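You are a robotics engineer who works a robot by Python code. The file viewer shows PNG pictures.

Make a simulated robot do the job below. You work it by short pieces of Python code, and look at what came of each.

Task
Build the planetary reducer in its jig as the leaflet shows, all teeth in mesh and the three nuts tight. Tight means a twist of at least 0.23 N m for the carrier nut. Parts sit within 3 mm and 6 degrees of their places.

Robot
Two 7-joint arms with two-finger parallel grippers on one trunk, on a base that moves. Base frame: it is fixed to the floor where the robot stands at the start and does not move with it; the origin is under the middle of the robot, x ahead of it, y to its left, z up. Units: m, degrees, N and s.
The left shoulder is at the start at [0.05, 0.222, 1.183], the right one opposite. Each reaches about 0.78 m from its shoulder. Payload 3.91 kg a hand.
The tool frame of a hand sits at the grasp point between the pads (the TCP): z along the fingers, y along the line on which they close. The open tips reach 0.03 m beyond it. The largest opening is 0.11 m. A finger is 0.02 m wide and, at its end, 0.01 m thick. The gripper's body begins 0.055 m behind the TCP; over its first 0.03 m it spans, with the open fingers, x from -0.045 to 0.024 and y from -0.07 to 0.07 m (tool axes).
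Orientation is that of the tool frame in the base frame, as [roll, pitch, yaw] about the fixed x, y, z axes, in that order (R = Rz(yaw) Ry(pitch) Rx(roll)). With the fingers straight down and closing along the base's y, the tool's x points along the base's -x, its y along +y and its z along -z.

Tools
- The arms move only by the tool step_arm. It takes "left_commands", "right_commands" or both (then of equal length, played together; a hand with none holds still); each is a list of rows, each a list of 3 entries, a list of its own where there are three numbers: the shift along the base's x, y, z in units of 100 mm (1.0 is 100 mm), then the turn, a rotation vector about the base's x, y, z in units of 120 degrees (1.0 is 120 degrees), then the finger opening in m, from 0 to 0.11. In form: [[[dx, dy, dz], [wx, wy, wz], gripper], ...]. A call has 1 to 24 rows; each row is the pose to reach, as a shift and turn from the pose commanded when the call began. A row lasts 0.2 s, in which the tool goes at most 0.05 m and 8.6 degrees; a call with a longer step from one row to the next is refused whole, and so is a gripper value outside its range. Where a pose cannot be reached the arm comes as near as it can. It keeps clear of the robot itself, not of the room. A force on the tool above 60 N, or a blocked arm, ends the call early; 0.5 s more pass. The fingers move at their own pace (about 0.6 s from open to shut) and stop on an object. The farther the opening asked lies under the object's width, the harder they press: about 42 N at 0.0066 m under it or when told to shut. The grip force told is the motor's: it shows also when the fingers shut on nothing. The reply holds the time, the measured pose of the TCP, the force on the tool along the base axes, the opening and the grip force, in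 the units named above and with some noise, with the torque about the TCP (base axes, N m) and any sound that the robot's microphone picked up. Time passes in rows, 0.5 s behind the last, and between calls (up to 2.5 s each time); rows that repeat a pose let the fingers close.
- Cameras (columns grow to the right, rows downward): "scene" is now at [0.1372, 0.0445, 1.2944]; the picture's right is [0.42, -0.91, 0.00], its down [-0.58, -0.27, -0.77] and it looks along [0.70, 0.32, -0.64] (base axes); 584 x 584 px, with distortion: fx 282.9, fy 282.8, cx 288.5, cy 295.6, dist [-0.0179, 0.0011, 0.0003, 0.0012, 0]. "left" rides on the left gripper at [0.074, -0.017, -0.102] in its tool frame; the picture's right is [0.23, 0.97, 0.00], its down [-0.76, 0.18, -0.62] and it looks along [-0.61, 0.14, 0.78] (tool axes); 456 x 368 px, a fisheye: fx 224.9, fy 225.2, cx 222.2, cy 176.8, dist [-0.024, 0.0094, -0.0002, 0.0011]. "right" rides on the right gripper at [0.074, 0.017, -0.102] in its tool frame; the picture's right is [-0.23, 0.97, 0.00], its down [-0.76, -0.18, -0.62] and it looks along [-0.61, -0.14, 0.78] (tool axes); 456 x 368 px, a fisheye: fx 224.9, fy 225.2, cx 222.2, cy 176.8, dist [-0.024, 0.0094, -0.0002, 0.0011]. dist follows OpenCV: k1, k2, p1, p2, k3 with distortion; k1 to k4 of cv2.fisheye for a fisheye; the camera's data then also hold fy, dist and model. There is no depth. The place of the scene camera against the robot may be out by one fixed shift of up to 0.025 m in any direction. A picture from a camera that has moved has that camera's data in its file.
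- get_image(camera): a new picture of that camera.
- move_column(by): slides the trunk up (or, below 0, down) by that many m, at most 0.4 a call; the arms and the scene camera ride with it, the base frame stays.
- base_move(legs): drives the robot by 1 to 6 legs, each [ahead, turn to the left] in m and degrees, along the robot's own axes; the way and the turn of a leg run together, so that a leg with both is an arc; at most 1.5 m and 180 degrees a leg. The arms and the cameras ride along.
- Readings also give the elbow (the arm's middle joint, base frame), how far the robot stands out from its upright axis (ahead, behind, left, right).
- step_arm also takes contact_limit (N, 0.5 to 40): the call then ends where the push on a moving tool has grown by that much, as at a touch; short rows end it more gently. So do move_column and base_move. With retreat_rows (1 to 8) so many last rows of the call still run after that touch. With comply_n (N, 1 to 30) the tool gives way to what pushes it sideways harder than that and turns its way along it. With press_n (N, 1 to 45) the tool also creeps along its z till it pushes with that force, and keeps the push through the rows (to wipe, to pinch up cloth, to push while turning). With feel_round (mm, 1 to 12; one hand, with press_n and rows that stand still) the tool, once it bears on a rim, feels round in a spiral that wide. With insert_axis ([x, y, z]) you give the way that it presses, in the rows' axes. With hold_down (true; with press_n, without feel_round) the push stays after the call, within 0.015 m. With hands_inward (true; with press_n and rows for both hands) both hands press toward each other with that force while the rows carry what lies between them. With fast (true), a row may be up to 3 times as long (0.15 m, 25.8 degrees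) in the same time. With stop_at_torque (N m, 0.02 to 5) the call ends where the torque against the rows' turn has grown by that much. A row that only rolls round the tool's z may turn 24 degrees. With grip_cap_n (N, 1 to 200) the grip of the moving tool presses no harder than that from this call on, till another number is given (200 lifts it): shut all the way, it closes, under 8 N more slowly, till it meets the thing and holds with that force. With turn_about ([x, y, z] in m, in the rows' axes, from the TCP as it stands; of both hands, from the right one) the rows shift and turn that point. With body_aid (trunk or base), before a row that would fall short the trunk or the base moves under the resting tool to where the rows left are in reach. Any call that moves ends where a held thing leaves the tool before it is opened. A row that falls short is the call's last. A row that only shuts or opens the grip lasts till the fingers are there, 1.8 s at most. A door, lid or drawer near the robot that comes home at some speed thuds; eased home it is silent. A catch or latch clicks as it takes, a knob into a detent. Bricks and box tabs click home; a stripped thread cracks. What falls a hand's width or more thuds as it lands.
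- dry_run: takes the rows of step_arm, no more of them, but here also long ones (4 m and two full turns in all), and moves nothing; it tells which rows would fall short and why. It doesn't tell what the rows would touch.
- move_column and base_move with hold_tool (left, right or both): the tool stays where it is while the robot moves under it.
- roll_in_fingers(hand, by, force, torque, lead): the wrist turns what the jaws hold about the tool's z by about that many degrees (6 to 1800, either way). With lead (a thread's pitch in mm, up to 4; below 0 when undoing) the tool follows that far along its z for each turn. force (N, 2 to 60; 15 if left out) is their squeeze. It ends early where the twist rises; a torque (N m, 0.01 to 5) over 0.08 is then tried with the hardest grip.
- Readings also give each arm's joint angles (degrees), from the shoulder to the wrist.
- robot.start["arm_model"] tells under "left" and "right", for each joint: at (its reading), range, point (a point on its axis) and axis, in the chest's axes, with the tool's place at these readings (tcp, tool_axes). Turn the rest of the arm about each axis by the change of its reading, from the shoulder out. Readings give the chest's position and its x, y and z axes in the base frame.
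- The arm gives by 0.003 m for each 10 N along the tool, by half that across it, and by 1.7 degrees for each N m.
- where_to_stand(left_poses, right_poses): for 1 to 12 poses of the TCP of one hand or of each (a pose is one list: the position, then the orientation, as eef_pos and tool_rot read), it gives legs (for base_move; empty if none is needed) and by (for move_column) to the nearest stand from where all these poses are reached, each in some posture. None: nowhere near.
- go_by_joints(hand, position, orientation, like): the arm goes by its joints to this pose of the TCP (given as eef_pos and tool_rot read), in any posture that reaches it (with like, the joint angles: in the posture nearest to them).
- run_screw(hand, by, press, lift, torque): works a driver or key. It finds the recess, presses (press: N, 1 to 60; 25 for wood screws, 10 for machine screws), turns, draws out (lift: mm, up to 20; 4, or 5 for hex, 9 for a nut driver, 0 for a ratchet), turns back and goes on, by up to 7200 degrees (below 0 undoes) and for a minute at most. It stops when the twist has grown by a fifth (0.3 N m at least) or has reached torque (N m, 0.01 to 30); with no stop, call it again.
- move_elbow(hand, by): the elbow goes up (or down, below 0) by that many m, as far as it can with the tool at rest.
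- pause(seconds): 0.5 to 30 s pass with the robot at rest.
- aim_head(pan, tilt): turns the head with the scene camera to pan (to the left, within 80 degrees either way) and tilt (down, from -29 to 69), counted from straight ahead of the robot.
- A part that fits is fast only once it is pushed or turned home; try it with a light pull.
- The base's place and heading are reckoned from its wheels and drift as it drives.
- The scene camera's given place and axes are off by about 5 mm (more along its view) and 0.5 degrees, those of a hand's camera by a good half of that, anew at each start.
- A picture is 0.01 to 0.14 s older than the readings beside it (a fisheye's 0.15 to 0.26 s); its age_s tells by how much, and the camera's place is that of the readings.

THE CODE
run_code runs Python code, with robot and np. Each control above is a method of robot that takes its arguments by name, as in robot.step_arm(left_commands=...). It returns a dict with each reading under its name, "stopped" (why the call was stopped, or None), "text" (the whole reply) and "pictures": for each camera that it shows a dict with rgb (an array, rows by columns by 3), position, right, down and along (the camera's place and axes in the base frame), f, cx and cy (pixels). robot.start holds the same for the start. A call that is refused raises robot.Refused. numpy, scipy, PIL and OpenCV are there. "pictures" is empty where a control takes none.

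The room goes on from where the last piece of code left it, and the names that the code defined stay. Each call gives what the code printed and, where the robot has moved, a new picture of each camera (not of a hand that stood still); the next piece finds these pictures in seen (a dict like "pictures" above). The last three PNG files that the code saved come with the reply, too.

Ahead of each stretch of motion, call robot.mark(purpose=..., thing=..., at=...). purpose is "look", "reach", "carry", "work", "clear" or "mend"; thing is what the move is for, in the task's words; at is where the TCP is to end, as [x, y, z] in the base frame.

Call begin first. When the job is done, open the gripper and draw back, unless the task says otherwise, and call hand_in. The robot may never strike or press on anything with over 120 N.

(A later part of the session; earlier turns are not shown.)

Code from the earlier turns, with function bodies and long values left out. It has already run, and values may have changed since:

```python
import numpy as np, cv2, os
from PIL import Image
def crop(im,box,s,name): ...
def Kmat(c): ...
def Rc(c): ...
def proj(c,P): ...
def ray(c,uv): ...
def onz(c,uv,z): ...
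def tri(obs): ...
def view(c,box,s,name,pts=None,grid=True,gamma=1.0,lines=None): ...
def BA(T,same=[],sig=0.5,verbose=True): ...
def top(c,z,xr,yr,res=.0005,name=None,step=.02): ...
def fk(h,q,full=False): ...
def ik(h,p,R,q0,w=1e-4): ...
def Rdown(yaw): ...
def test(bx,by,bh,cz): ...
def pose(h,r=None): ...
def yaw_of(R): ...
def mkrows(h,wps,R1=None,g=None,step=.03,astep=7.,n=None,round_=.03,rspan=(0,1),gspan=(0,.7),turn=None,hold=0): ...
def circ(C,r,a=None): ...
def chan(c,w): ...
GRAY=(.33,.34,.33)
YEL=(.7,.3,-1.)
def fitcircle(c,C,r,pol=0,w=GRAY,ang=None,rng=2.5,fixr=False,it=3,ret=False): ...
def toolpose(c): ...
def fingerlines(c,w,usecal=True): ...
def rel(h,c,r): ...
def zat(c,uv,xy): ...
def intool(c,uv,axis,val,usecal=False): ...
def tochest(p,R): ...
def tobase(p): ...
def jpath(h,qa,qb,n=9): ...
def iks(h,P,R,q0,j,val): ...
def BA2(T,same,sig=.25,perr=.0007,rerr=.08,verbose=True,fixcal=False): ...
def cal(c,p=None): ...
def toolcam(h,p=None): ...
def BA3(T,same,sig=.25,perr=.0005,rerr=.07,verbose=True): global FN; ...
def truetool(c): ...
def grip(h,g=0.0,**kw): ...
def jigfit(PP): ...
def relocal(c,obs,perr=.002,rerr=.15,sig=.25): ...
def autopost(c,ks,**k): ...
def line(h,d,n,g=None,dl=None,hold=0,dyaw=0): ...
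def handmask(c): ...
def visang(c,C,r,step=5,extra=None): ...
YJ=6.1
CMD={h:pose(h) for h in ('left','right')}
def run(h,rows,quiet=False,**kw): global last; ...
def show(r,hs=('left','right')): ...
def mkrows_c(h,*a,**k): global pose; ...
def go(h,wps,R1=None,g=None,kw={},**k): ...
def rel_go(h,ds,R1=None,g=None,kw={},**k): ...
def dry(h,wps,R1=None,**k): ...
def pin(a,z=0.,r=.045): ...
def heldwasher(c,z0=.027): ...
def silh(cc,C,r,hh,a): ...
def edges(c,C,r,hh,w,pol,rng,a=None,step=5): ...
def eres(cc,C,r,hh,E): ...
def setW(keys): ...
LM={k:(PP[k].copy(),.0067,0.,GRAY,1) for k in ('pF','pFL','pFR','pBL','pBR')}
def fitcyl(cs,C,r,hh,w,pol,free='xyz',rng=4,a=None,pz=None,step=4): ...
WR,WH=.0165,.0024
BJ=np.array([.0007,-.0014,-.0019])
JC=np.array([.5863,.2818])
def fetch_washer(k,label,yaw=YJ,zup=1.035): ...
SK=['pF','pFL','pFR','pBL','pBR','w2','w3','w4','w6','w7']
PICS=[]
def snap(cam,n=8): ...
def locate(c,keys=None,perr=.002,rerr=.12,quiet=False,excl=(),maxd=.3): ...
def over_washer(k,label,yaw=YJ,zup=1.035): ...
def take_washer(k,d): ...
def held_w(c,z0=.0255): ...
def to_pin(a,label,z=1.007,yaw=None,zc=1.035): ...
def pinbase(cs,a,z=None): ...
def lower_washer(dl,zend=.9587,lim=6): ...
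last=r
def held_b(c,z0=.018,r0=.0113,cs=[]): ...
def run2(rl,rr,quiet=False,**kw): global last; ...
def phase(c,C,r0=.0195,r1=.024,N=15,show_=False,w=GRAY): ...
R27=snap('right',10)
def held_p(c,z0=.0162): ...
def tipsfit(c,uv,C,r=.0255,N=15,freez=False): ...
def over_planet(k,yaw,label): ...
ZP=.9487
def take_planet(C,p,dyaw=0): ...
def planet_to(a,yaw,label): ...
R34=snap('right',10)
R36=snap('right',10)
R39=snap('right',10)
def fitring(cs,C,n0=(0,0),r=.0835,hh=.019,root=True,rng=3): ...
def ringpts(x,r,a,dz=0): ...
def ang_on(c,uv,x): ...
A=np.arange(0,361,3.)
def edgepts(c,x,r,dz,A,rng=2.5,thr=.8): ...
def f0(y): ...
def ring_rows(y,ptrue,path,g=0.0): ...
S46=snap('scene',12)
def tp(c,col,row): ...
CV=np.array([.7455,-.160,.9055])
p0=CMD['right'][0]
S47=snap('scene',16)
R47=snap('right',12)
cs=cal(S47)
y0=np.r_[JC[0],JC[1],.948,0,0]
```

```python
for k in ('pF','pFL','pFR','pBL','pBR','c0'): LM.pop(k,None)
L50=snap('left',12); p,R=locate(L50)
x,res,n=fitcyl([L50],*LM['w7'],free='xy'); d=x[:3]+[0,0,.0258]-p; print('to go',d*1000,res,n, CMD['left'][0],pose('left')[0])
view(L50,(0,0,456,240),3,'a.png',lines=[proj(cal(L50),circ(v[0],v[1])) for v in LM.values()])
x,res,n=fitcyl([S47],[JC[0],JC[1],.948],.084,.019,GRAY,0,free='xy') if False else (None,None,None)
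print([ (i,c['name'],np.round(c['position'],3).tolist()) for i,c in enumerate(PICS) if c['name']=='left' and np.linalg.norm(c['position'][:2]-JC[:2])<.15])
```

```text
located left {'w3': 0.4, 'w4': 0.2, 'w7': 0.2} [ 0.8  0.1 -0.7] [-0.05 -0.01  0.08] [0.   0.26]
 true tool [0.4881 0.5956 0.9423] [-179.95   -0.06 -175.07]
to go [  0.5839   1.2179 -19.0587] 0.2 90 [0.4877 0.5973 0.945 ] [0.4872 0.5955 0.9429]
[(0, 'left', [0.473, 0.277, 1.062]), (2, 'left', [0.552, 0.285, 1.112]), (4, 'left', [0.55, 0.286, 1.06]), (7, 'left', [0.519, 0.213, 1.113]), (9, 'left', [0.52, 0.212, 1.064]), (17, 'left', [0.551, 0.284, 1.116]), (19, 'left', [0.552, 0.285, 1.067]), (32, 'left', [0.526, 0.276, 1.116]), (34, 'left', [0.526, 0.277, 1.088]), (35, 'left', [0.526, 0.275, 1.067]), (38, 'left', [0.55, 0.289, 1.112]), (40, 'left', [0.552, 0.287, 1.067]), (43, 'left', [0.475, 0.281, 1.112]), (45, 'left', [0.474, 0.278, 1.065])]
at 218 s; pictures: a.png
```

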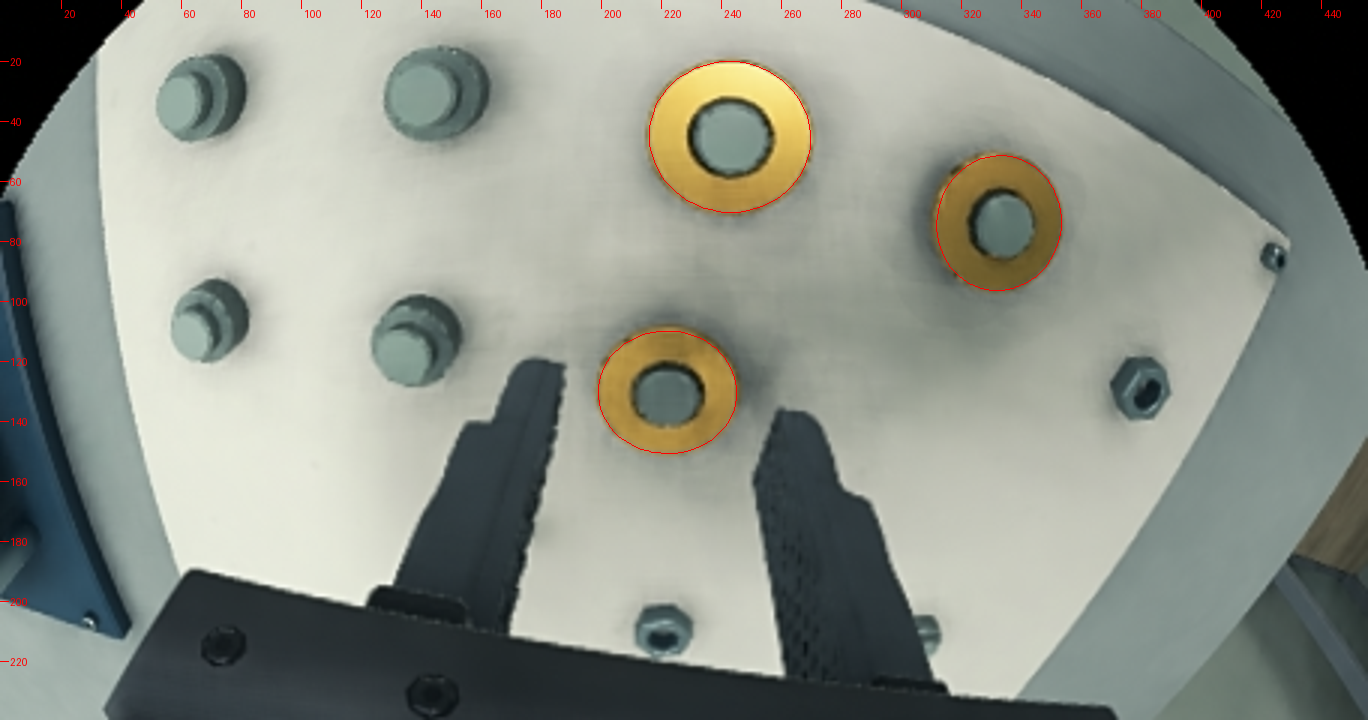

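```python
def crop(c,P,w,s,lines,gamma=.8):
    u=proj(cal(c),[P])[0]; b=(int(u[0])-w,int(u[1])-w,int(u[0])+w,int(u[1])+w)
    view(c,b,s,'t.png',gamma=gamma,lines=[proj(cal(c),L) for L in lines],grid=False); return np.array(Image.open('t.png').convert('RGB'))
import os
def sheet(items,name,w=24,s=9,nc=3):
    ims=[crop(c,P,w,s,L) for c,P,L in items]
    while len(ims)%nc: ims.append(0*ims[0])
    Image.fromarray(np.vstack([np.hstack(ims[i:i+nc]) for i in range(0,len(ims),nc)])).save(name); os.remove('t.png')
def pinlines(a,zs=.950): return [circ(pin(a,zs),.008),circ(pin(a,.9715),.0042)]
sheet([(PICS[i],pin(a,.958),pinlines(a)) for i,a in((2,150),(2,270),(7,150),(17,270),(32,270),(38,150),(38,270),(43,270),(45,270))],'a.png')
sheet([(S47,pin(a,.958),pinlines(a)) for a in(150,30,270)]+[(S47,pin(a,.958),[]) for a in(150,30,270)],'b.png',w=14,s=14)
```

```text
at 218 s; pictures: a.png, b.png
```

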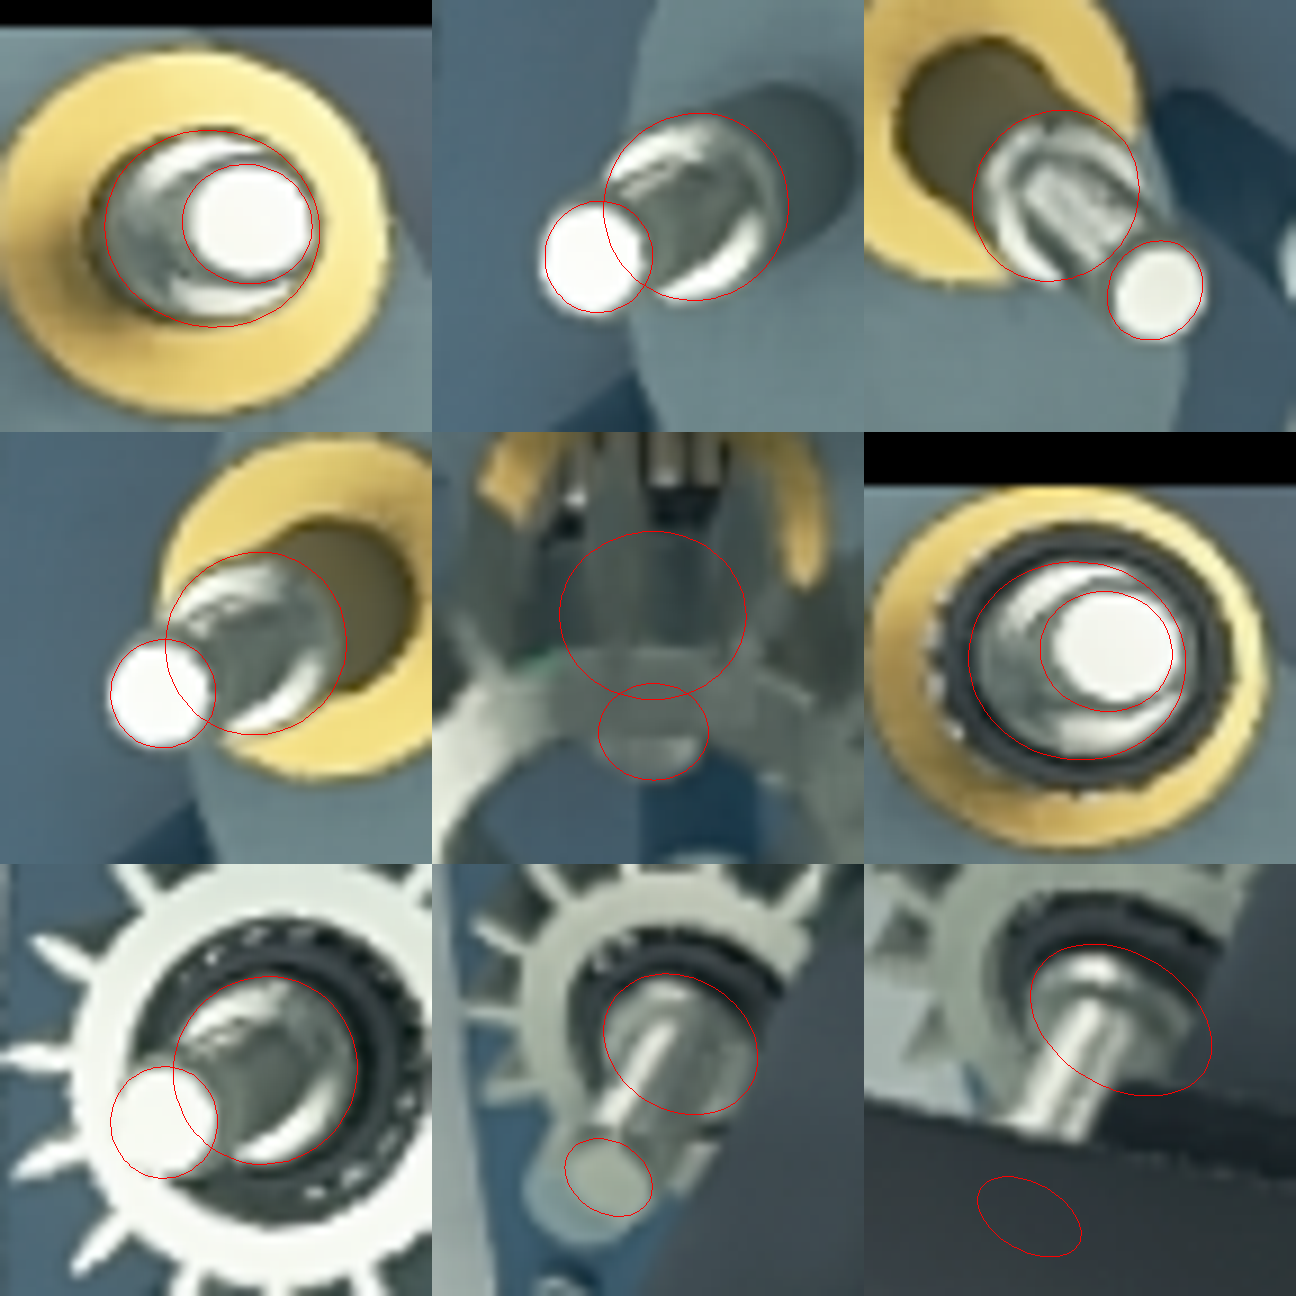

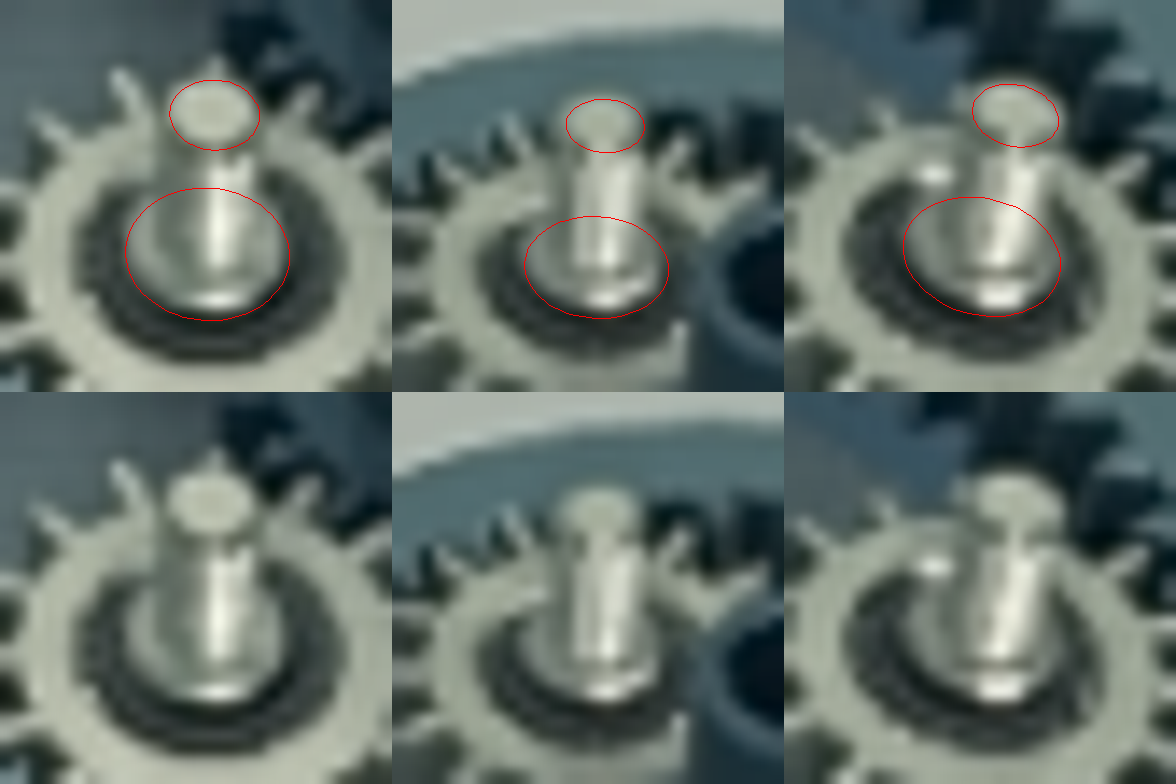

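```python
x,res,n=fitcyl([S47],[JC[0],JC[1],.948],.084,.019,GRAY,0,free='xy',rng=2); print(x,res,n)
LM['ring']=(x[:3],.084,.019,GRAY,0)
def to_pin2(a,label,z=1.007,yaw=None,zc=1.04):
    t=pin(a,z)-BJ; p0=CMD['left'][0]
    robot.mark(purpose="carry",thing=label,at=[t[0],t[1],.979])
    go('left',[[p0[0],p0[1],1.035],[t[0],t[1],zc],t],None if yaw is None else Rdown(yaw),step=.034,round_=.025,rspan=(.15,.9),hold=1)
    c=snap('left',10); p,R=locate(c); wc=held_w(c); d=pin(a,wc[2])-wc; print('off',d*1000)
    view(c,(100,0,360,220),5,'a.png',gamma=.8,lines=[proj(cal(c),circ(pin(b,.9715),.0042)) for b in(30,150,270)]+[proj(cal(c),circ(wc,WR)),proj(cal(c),circ([JC[0],JC[1],.9905],.0118))])
    return c,p,d
robot.mark(purpose="reach",thing="upper washer for the near-left planet",at=[.4886,.5969,.9235])
take_washer('w7',d+[0,0,.0004])
L51,p,d=to_pin2(150,"upper washer for the near-left planet",yaw=YJ)
```

```text
[0.5855 0.282  0.948  0.084  0.019 ] 0.21 62
t 220.0 stopped: None
  left [0.4889, 0.5977, 0.9235] [-179.9, -0.1, -175.0] F [1.2, -0.6, -0.1] T [0.0, -0.03, 0.03] w 0.0334 g 16.4 q [69, 76, -82, 121, 80, -82, 45]
   meas-cmd [ 0.7 -0.9 -2.8]
t 223.7 stopped: None
  left [0.5451, 0.2999, 1.0073] [-179.9, -0.1, -175.0] F [-0.7, 0.2, 0.7] T [-0.01, 0.0, -0.02] w 0.0334 g 16.3 q [84, 18, -82, 105, 87, -98, 86]
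   meas-cmd [ 0.6 -1.5 -1.6]
located left {'ring': 0.22} [-0.4  0.4 -1.3] [0.01 0.01 0.  ] [0.01 0.  ]
 true tool [0.5447 0.3003 1.006 ] [-179.9    -0.11 -175.  ]
 washer top [0.5444 0.3005 0.9801] in tool [ 0.2   0.29 25.89] 0.1 59
off [ 0.7289 -0.4654  0.    ]
at 224 s; pictures: scene, left, a.png
```

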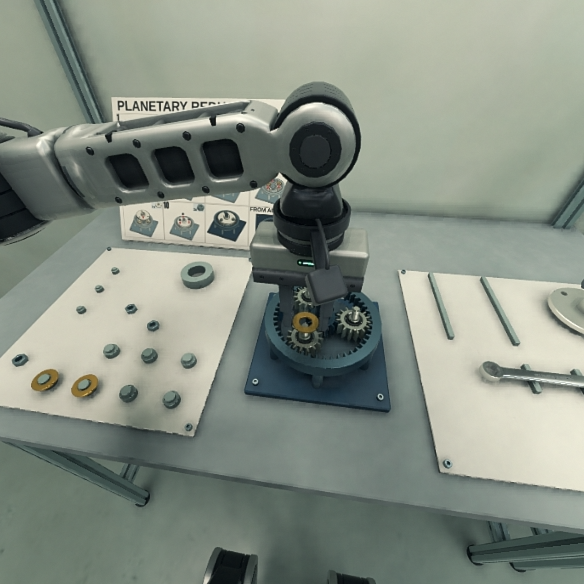

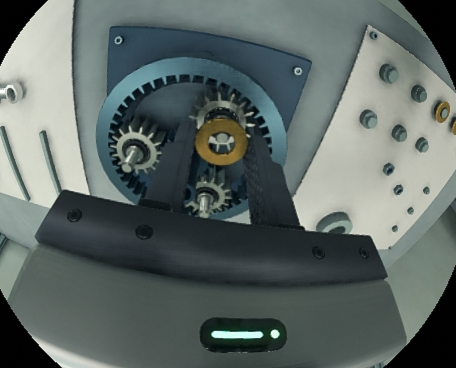

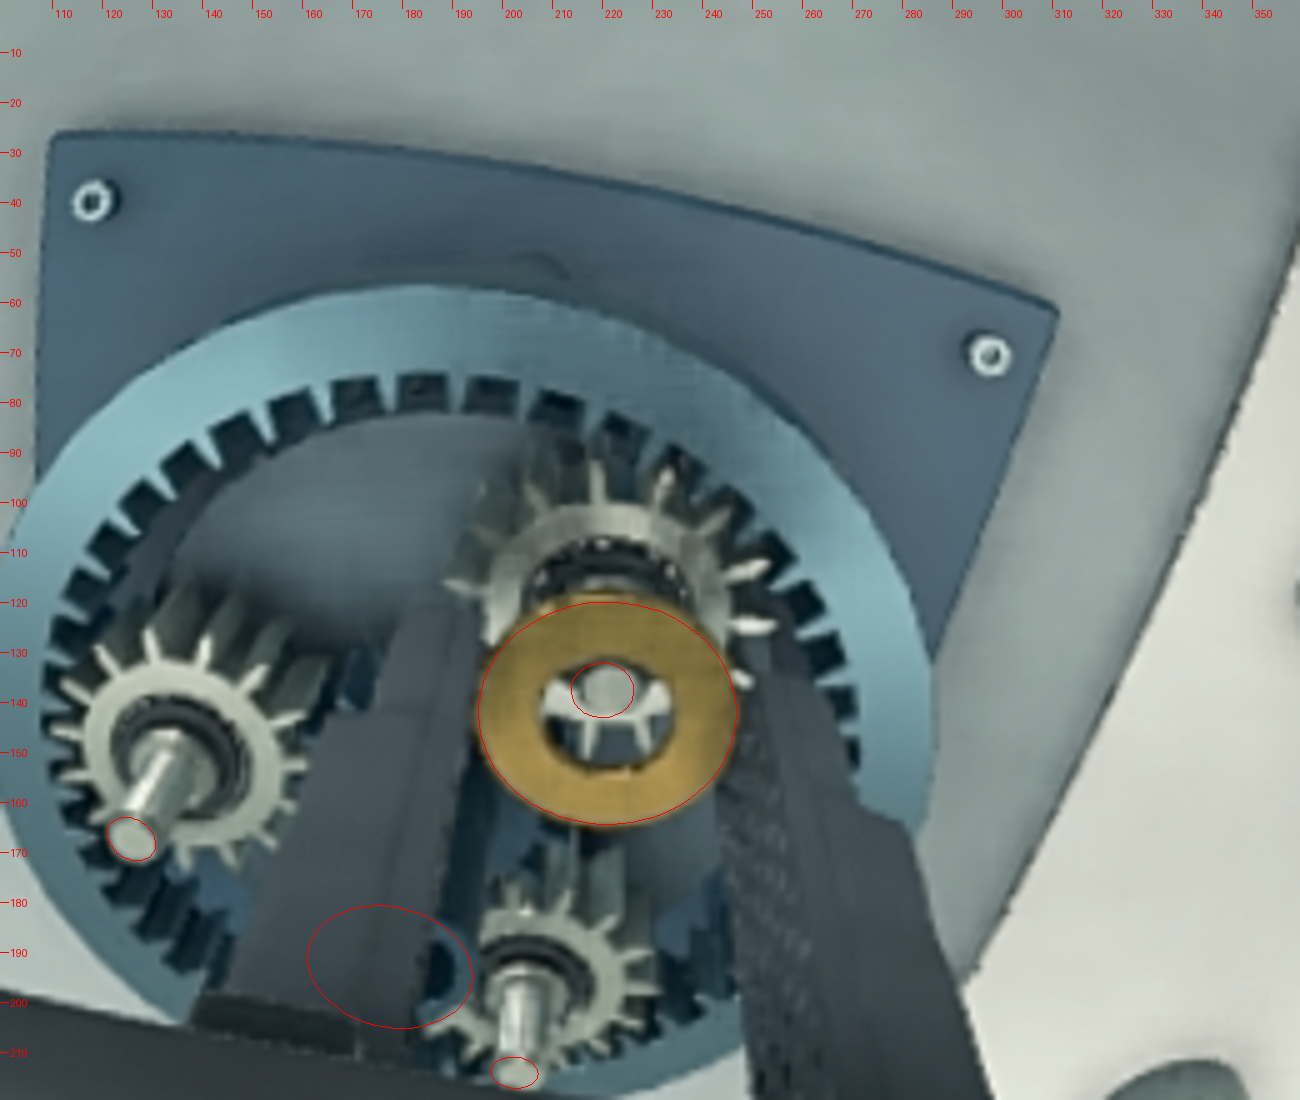

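```python
def lower2(p,d,zend=.9788,lim=5):
    dz=zend-p[2]
    r=run('left',line('left',[0,0,dz],7,dl=[d[0],d[1],0],hold=1),contact_limit=lim)
    c=snap('left',8); p2,R=locate(c); wc=held_w(c); view(c,(160,90,300,200),7,'b.png',gamma=.8); return c,wc
L52,wc=lower2(p,d*.8)
```

```text
t 225.9 stopped: stopped in row 8 (left hand): the force on the tool changed by as much as was asked; the commanded pose now lies on the row's line, as far along as the tool got
  left [0.5454, 0.2999, 0.9816] [180.0, -0.1, -175.0] F [0.3, -0.3, 0.6] T [0.03, -0.04, -0.02] w 0.0334 g 16.3 q [82, 19, -84, 105, 83, -96, 85]
   meas-cmd [0. 0. 0.]
no landmarks
Traceback (most recent call last):
  File "code104", line 6, in <module>
    L52,wc=lower2(p,d*.8)
           ~~~~~~^^^^^^^^
  File "code104", line 5, in lower2
    c=snap('left',8); p2,R=locate(c); wc=held_w(c); view(c,(160,90,300,200),7,'b.png',gamma=.8); return c,wc
                      ^^^^
TypeError: cannot unpack non-iterable NoneType object
at 226 s; pictures: scene, left
```

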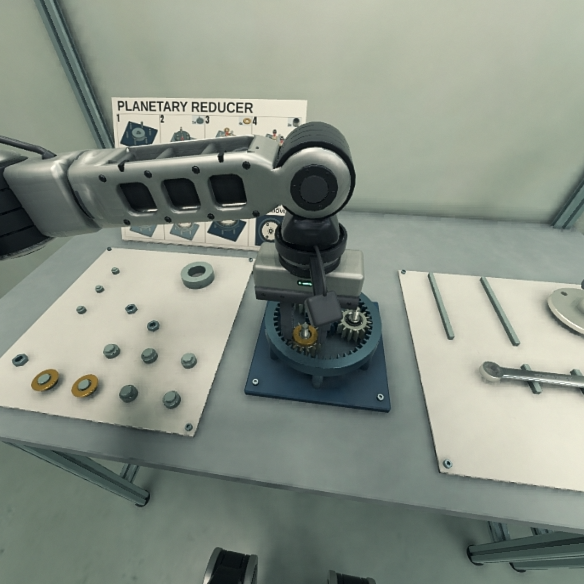

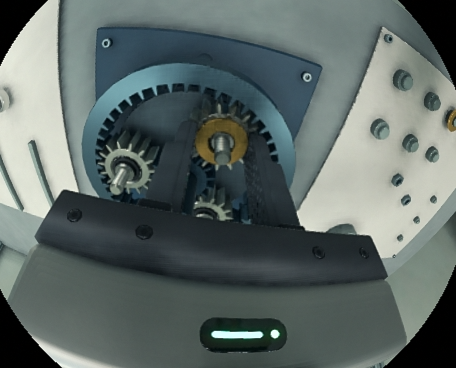

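```python
L52=snap('left',8); L52['err']=np.zeros(6); wc=held_w(L52); view(L52,(160,90,300,200),7,'b.png',gamma=.8)
robot.mark(purpose="clear",thing="upper washer for the near-left planet",at=[.545,.300,1.035])
grip('left',.041)
d=over_washer('w3',"upper washer for the far-left planet")
S48=snap('scene',16); locate(S48,['w3','w4','ring'],perr=.0007,rerr=.05)
x,res,n=fitcyl([S48],pin(150,.9514),WR,WH,YEL,1,free='xy'); print((x[:3]-pin(150,.9514))*1000,res,n)
view(S48,(272,276,372,366),10,'c.png',gamma=.8,lines=[proj(cal(S48),circ(pin(150,.9514),WR))])
```

```text
washer top [0.5453 0.3002 0.9555] in tool [ 0.07  0.32 26.11] 0.2 56
t 226.4 stopped: None
  left [0.5454, 0.2999, 0.9816] [180.0, -0.1, -175.0] F [0.9, 0.6, 0.6] T [-0.02, 0.03, -0.01] w 0.0411 g 0.1 q [82, 19, -84, 105, 83, -96, 85]
   meas-cmd [0. 0. 0.]
t 230.1 stopped: None
  left [0.4262, 0.5905, 0.9436] [179.9, 0.2, -174.1] F [-0.2, -0.6, 0.1] T [0.02, -0.02, 0.0] w 0.0442 g 0.1 q [67, 87, -79, 136, 80, -82, 50]
   meas-cmd [ 0.1 -0.1 -0.4]
located left {'w3': 0.1, 'w4': 0.1} [-0.6  1.   1.2] [-0.02  0.    0.08] [0.   0.04]
 true tool [0.4256 0.5915 0.9449] [ 179.84    0.21 -174.16]
to go [  1.1428  -1.2408 -21.6575] 0.1 90
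 mono [-0.1081 -0.0351  0.321 ] 0.11
located scene {'w3': 0.13, 'w4': 0.08, 'ring': 0.24} [-0.  -0.   0.4] [ 0.   -0.02 -0.01] [0.19 0.06]
[1.0771 0.2741 0.    ] 0.1 83
at 230 s; pictures: scene, left, b.png, a.png, c.png
```

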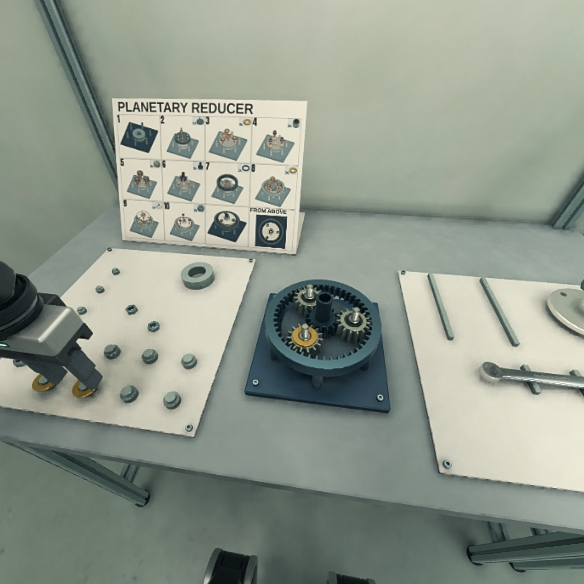

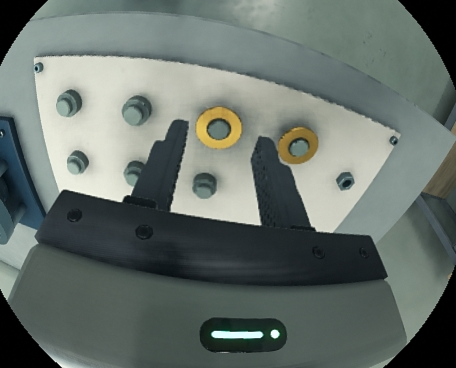

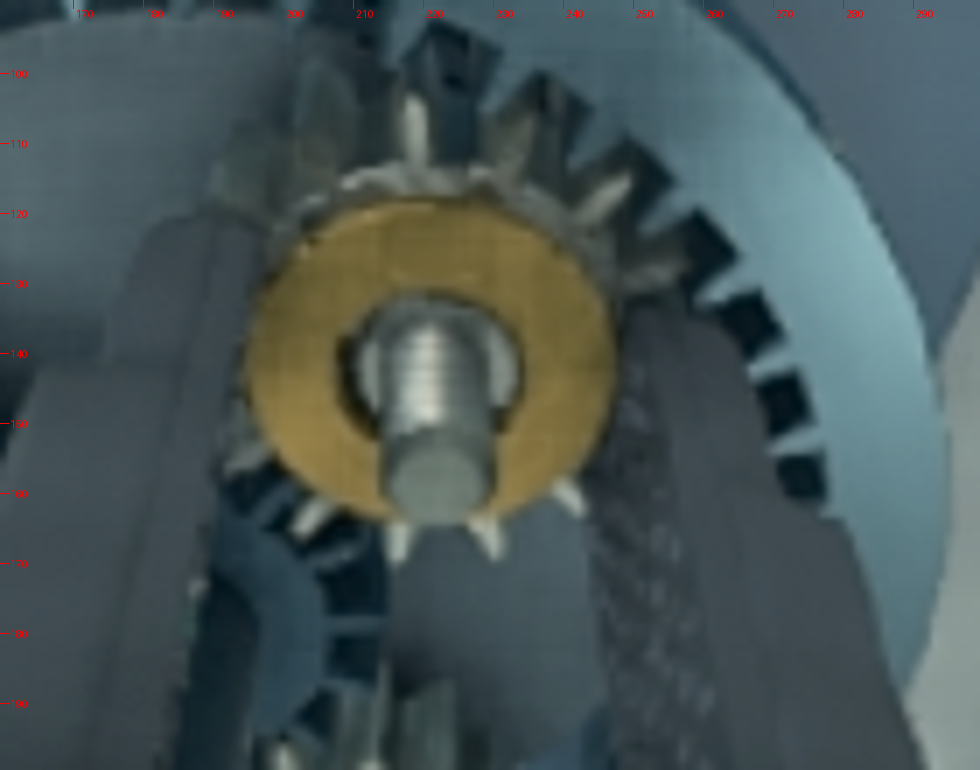

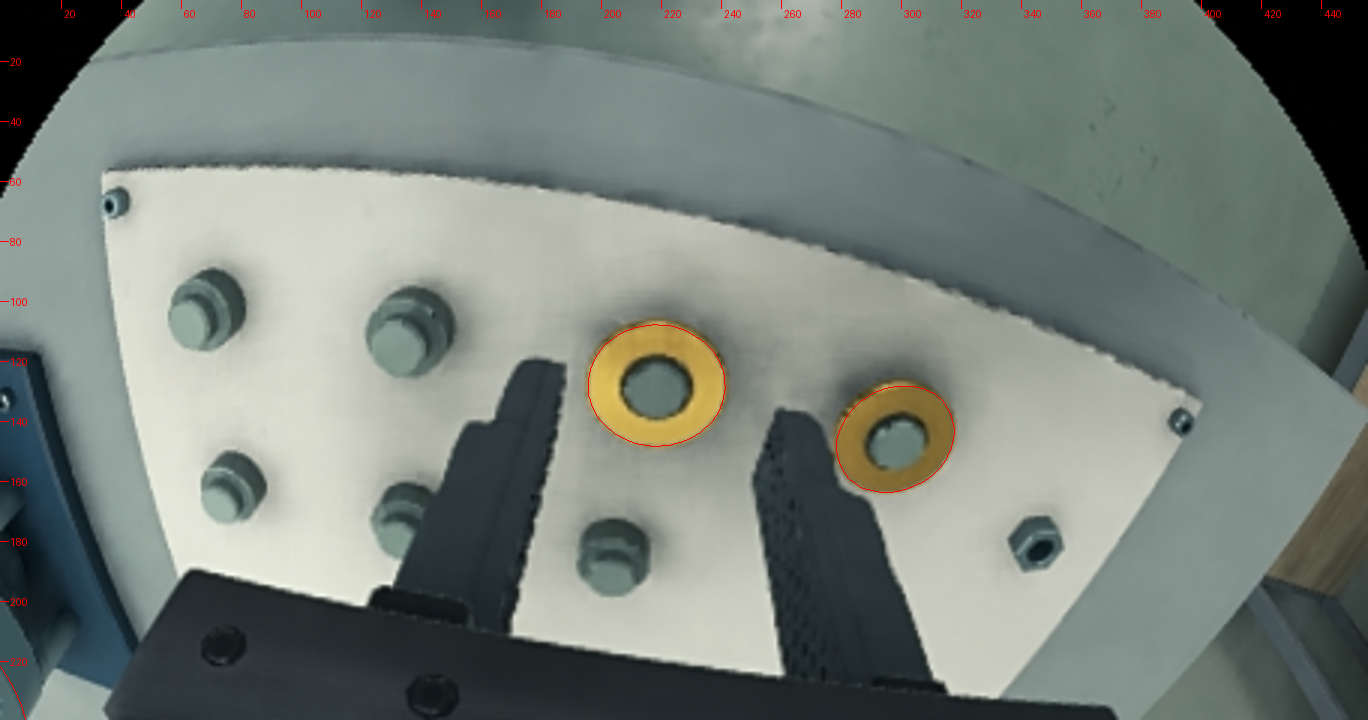

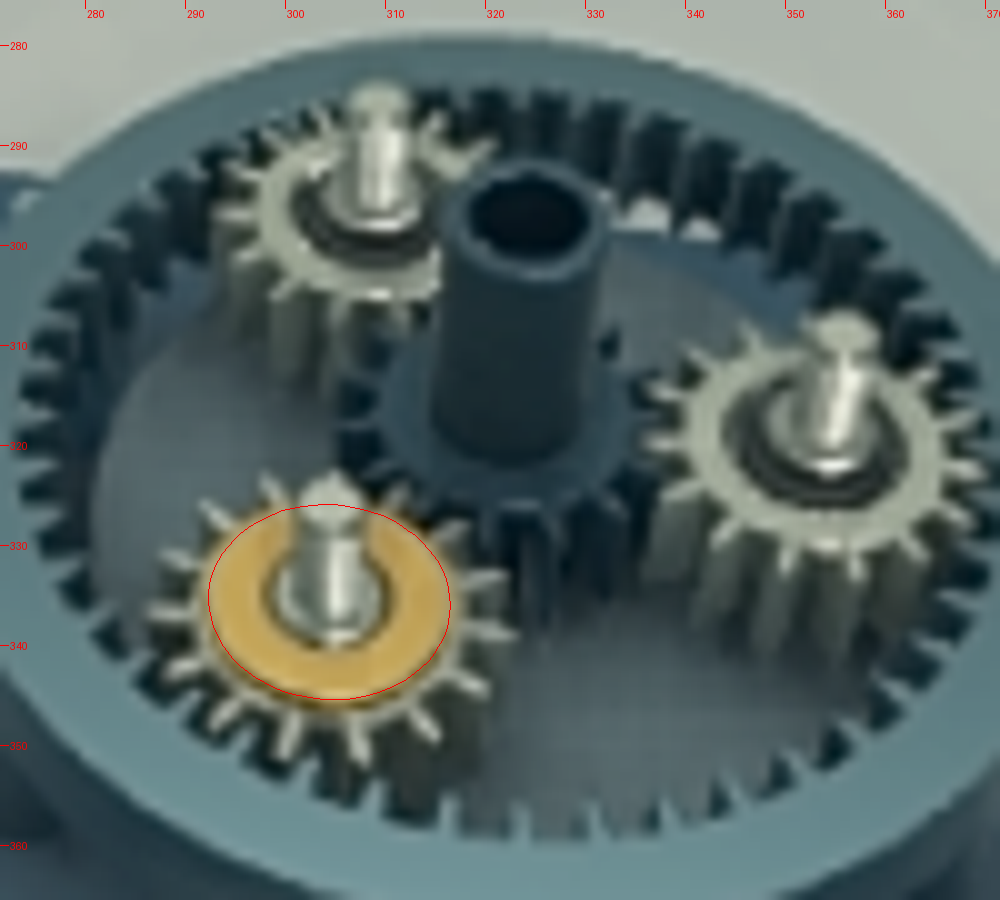

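```python
take_washer('w3',d*[.8,.8,1]+[0,0,.0004])
L53,p,d=to_pin2(30,"upper washer for the far-left planet",yaw=YJ)
```

```text
t 232.1 stopped: None
  left [0.4254, 0.5899, 0.9245] [179.9, 0.2, -174.0] F [0.2, 0.2, -0.5] T [-0.01, -0.02, -0.02] w 0.0329 g 20.4 q [64, 86, -81, 135, 76, -79, 51]
   meas-cmd [-1.6  0.3  1.8]
t 236.0 stopped: None
  left [0.6223, 0.3097, 1.0074] [179.9, 0.2, -174.0] F [-0.1, -0.8, -0.1] T [-0.02, -0.04, 0.01] w 0.0329 g 20.1 q [84, 15, -80, 86, 84, -98, 71]
   meas-cmd [ 0.3 -0.  -1.5]
located left {'ring': 0.25} [ 1.5 -0.2  2.6] [-0.02 -0.01 -0.01] [-0.04  0.  ]
 true tool [0.6239 0.3095 1.01  ] [ 179.91    0.22 -174.  ]
 washer top [0.6257 0.31   0.9842] in tool [-1.8   0.28 25.77] 0.11 58
off [-3.0506 -1.6796  0.    ]
at 236 s; pictures: scene, left, a.png
```

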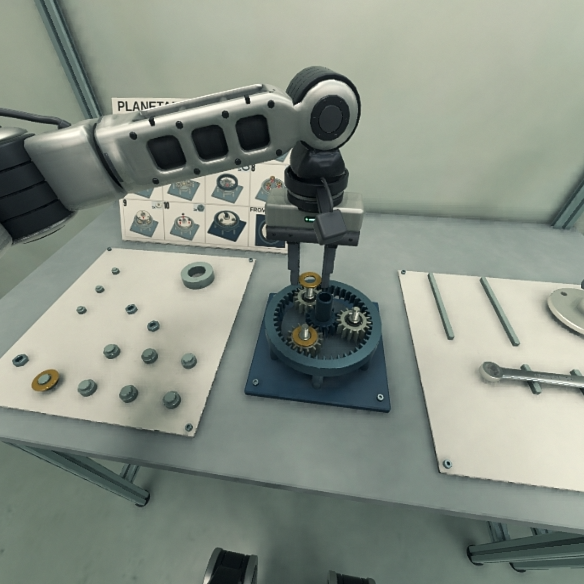

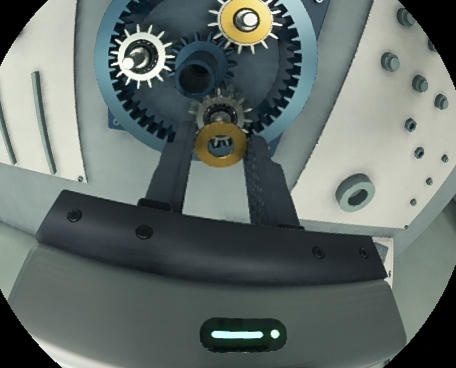

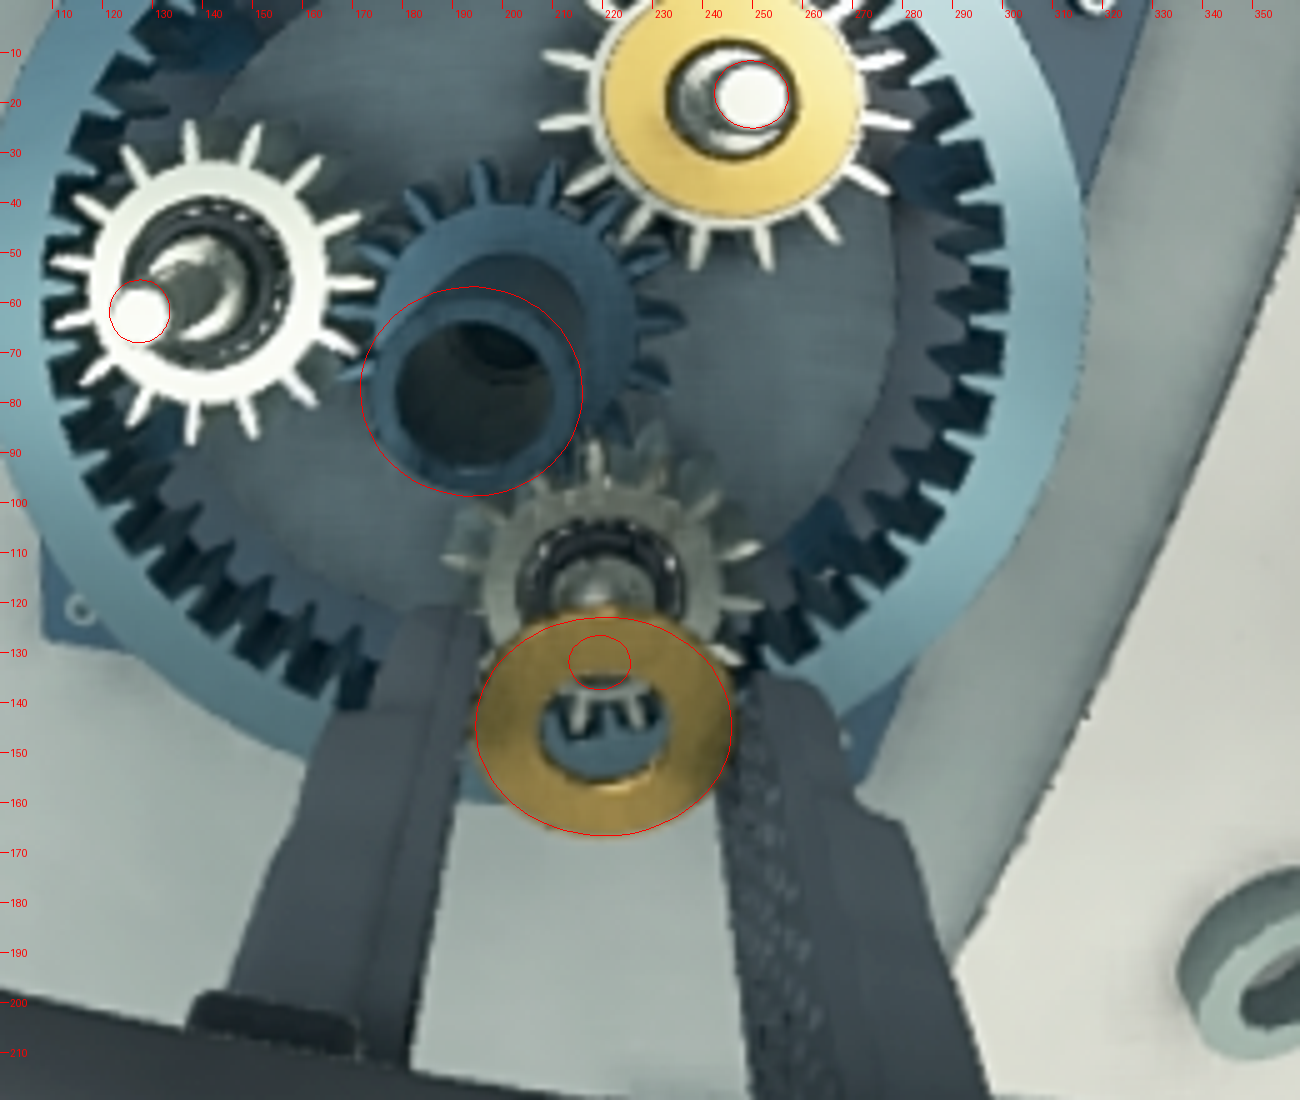

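```python
def blob(c,uv,r=9,thr=None):
    g=chan(c,GRAY); u0,v0=int(round(uv[0])),int(round(uv[1])); w=g[v0-r:v0+r+1,u0-r:u0+r+1]
    from scipy.ndimage import label,center_of_mass,zoom
    return w
view(L53,(225,0,275,45),14,'a.png',lines=[proj(cal(L53),circ(pin(150,.9715),.0042))])
view(L53,(110,35,160,80),14,'b.png',lines=[proj(cal(L53),circ(pin(270,.9715),.0042))])
view(L53,(190,90,250,150),14,'c.png',gamma=.7,lines=[proj(cal(L53),circ(pin(30,.950),.008)),proj(cal(L53),circ(pin(30,ZP),.0187))])
```

```text
at 236 s; pictures: a.png, b.png, c.png
```

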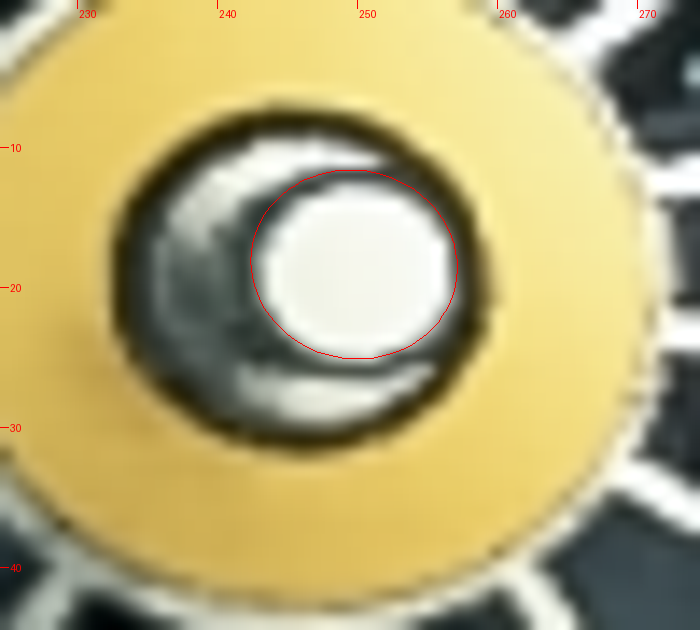

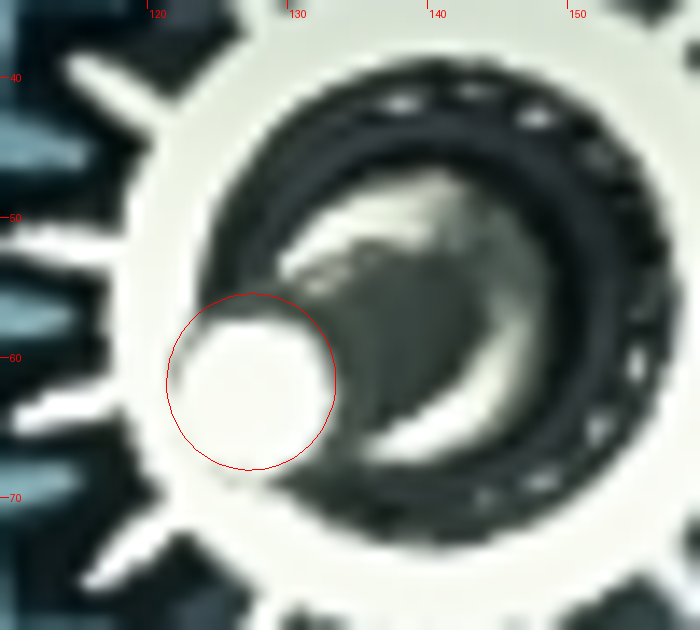

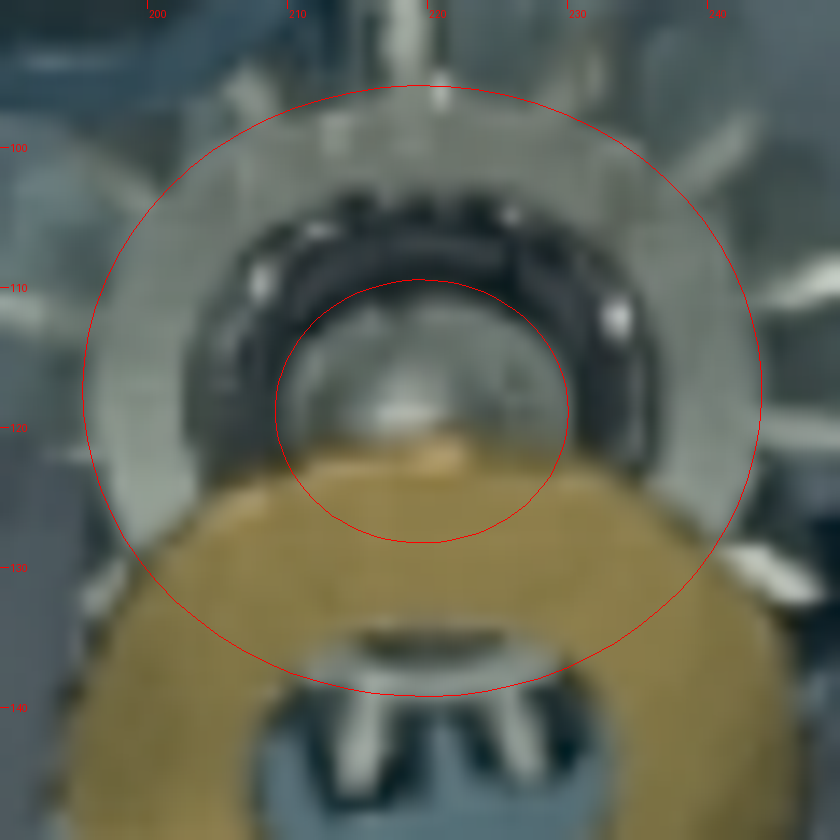

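```python
def lower2(d,zend=.9800,lim=5):
    dz=zend-pose('left')[0][2]
    r=run('left',line('left',[0,0,dz],7,dl=[d[0],d[1],0],hold=1),contact_limit=lim)
    c=snap('left',8); c['err']=np.zeros(6); wc=held_w(c); view(c,(160,90,300,200),7,'b.png',gamma=.8); return c,wc
L54,wc=lower2([-.0023,-.0014],.9795)
```

```text
t 237.8 stopped: None
  left [0.6196, 0.3086, 0.9807] [179.9, 0.3, -174.0] F [-0.5, 0.7, 4.1] T [0.13, -0.02, 0.04] w 0.0329 g 19.7 q [82, 15, -83, 87, 82, -95, 72]
   meas-cmd [-0.1  0.3 -0.3]
 washer top [0.6206 0.3089 0.9567] in tool [-0.87  0.13 24.02] 0.21 46
at 238 s; pictures: scene, left, b.png
```

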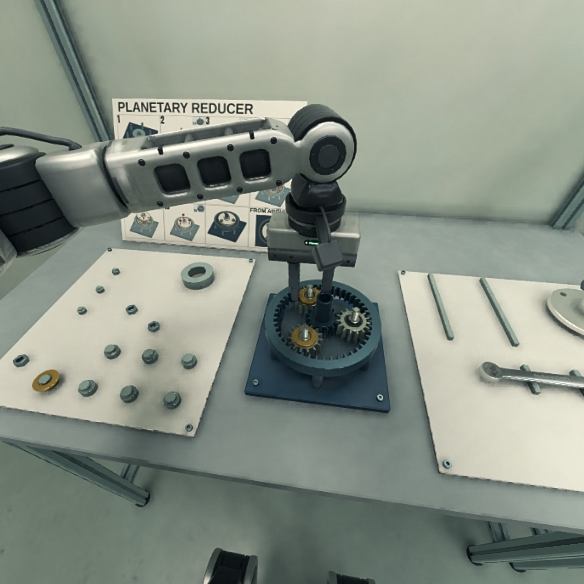

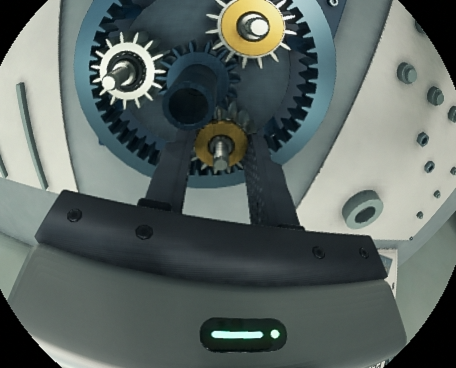

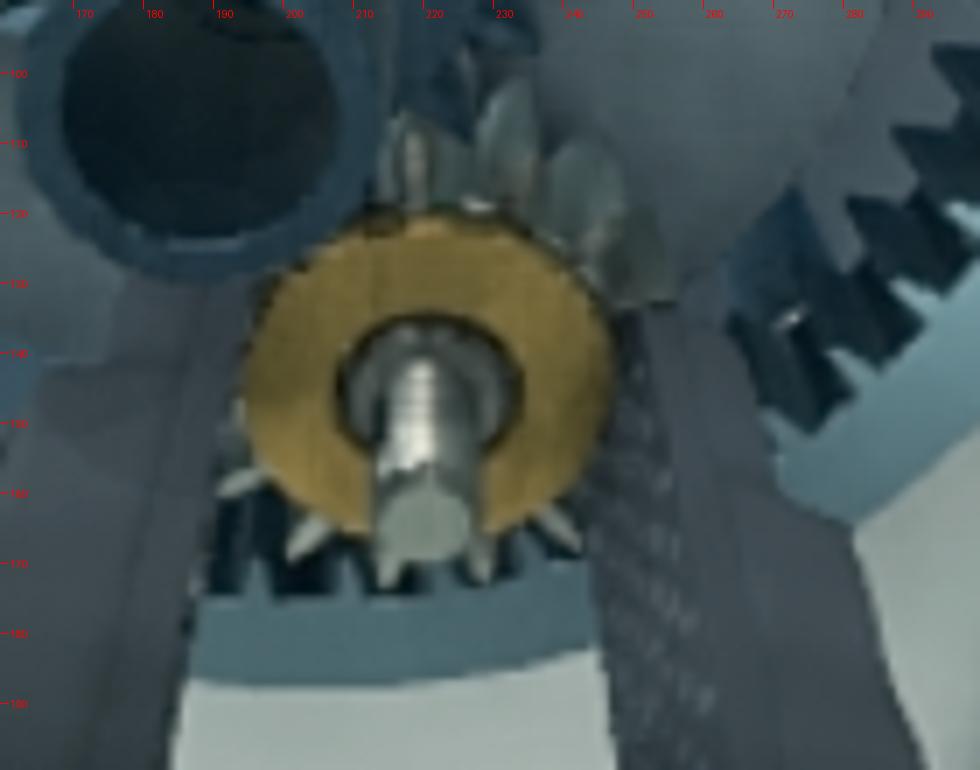

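```python
robot.mark(purpose="clear",thing="upper washer for the far-left planet",at=[.620,.309,1.04])
run('left',[[[0,0,.008],[0,0,0],.041]])
d=over_washer('w4',"upper washer for the right planet",zup=1.045)
S49=snap('scene',16); locate(S49,['w4','ring'],perr=.0007,rerr=.05)
view(S49,(272,276,372,366),10,'c.png',gamma=.8,lines=[proj(cal(S49),circ(pin(a,.9518),WR)) for a in (150,30)])
```

```text
t 238.4 stopped: None
  left [0.6197, 0.3086, 0.9808] [179.9, 0.0, -174.0] F [0.1, -0.2, 0.8] T [0.01, -0.02, 0.02] w 0.0413 g 1.0 q [82, 15, -83, 87, 82, -95, 72]
   meas-cmd [ 0.   0.3 -1. ]
t 242.9 stopped: None
  left [0.4182, 0.6564, 0.9444] [-179.9, 0.1, -174.0] F [0.5, -1.0, 0.9] T [0.0, 0.0, 0.04] w 0.0441 g 0.2 q [66, 96, -79, 129, 84, -78, 34]
   meas-cmd [-1.   1.7  0.4]
located left {'w4': 0.1} [ 0.2 -0.3 -1.3] [ 0.   -0.01 -0.  ] [0.   0.07]
 true tool [0.4184 0.6561 0.9431] [-179.89    0.1  -174.  ]
to go [  1.4919  -1.8147 -19.9265] 0.1 90
 mono [-0.302  -0.0882  0.5938] 0.1
located scene {'w4': 0.1, 'ring': 0.27} [ 0.  -0.1  0.6] [ 0.01 -0.01  0.01] [0.2  0.08]
at 243 s; pictures: scene, left, a.png, c.png
```

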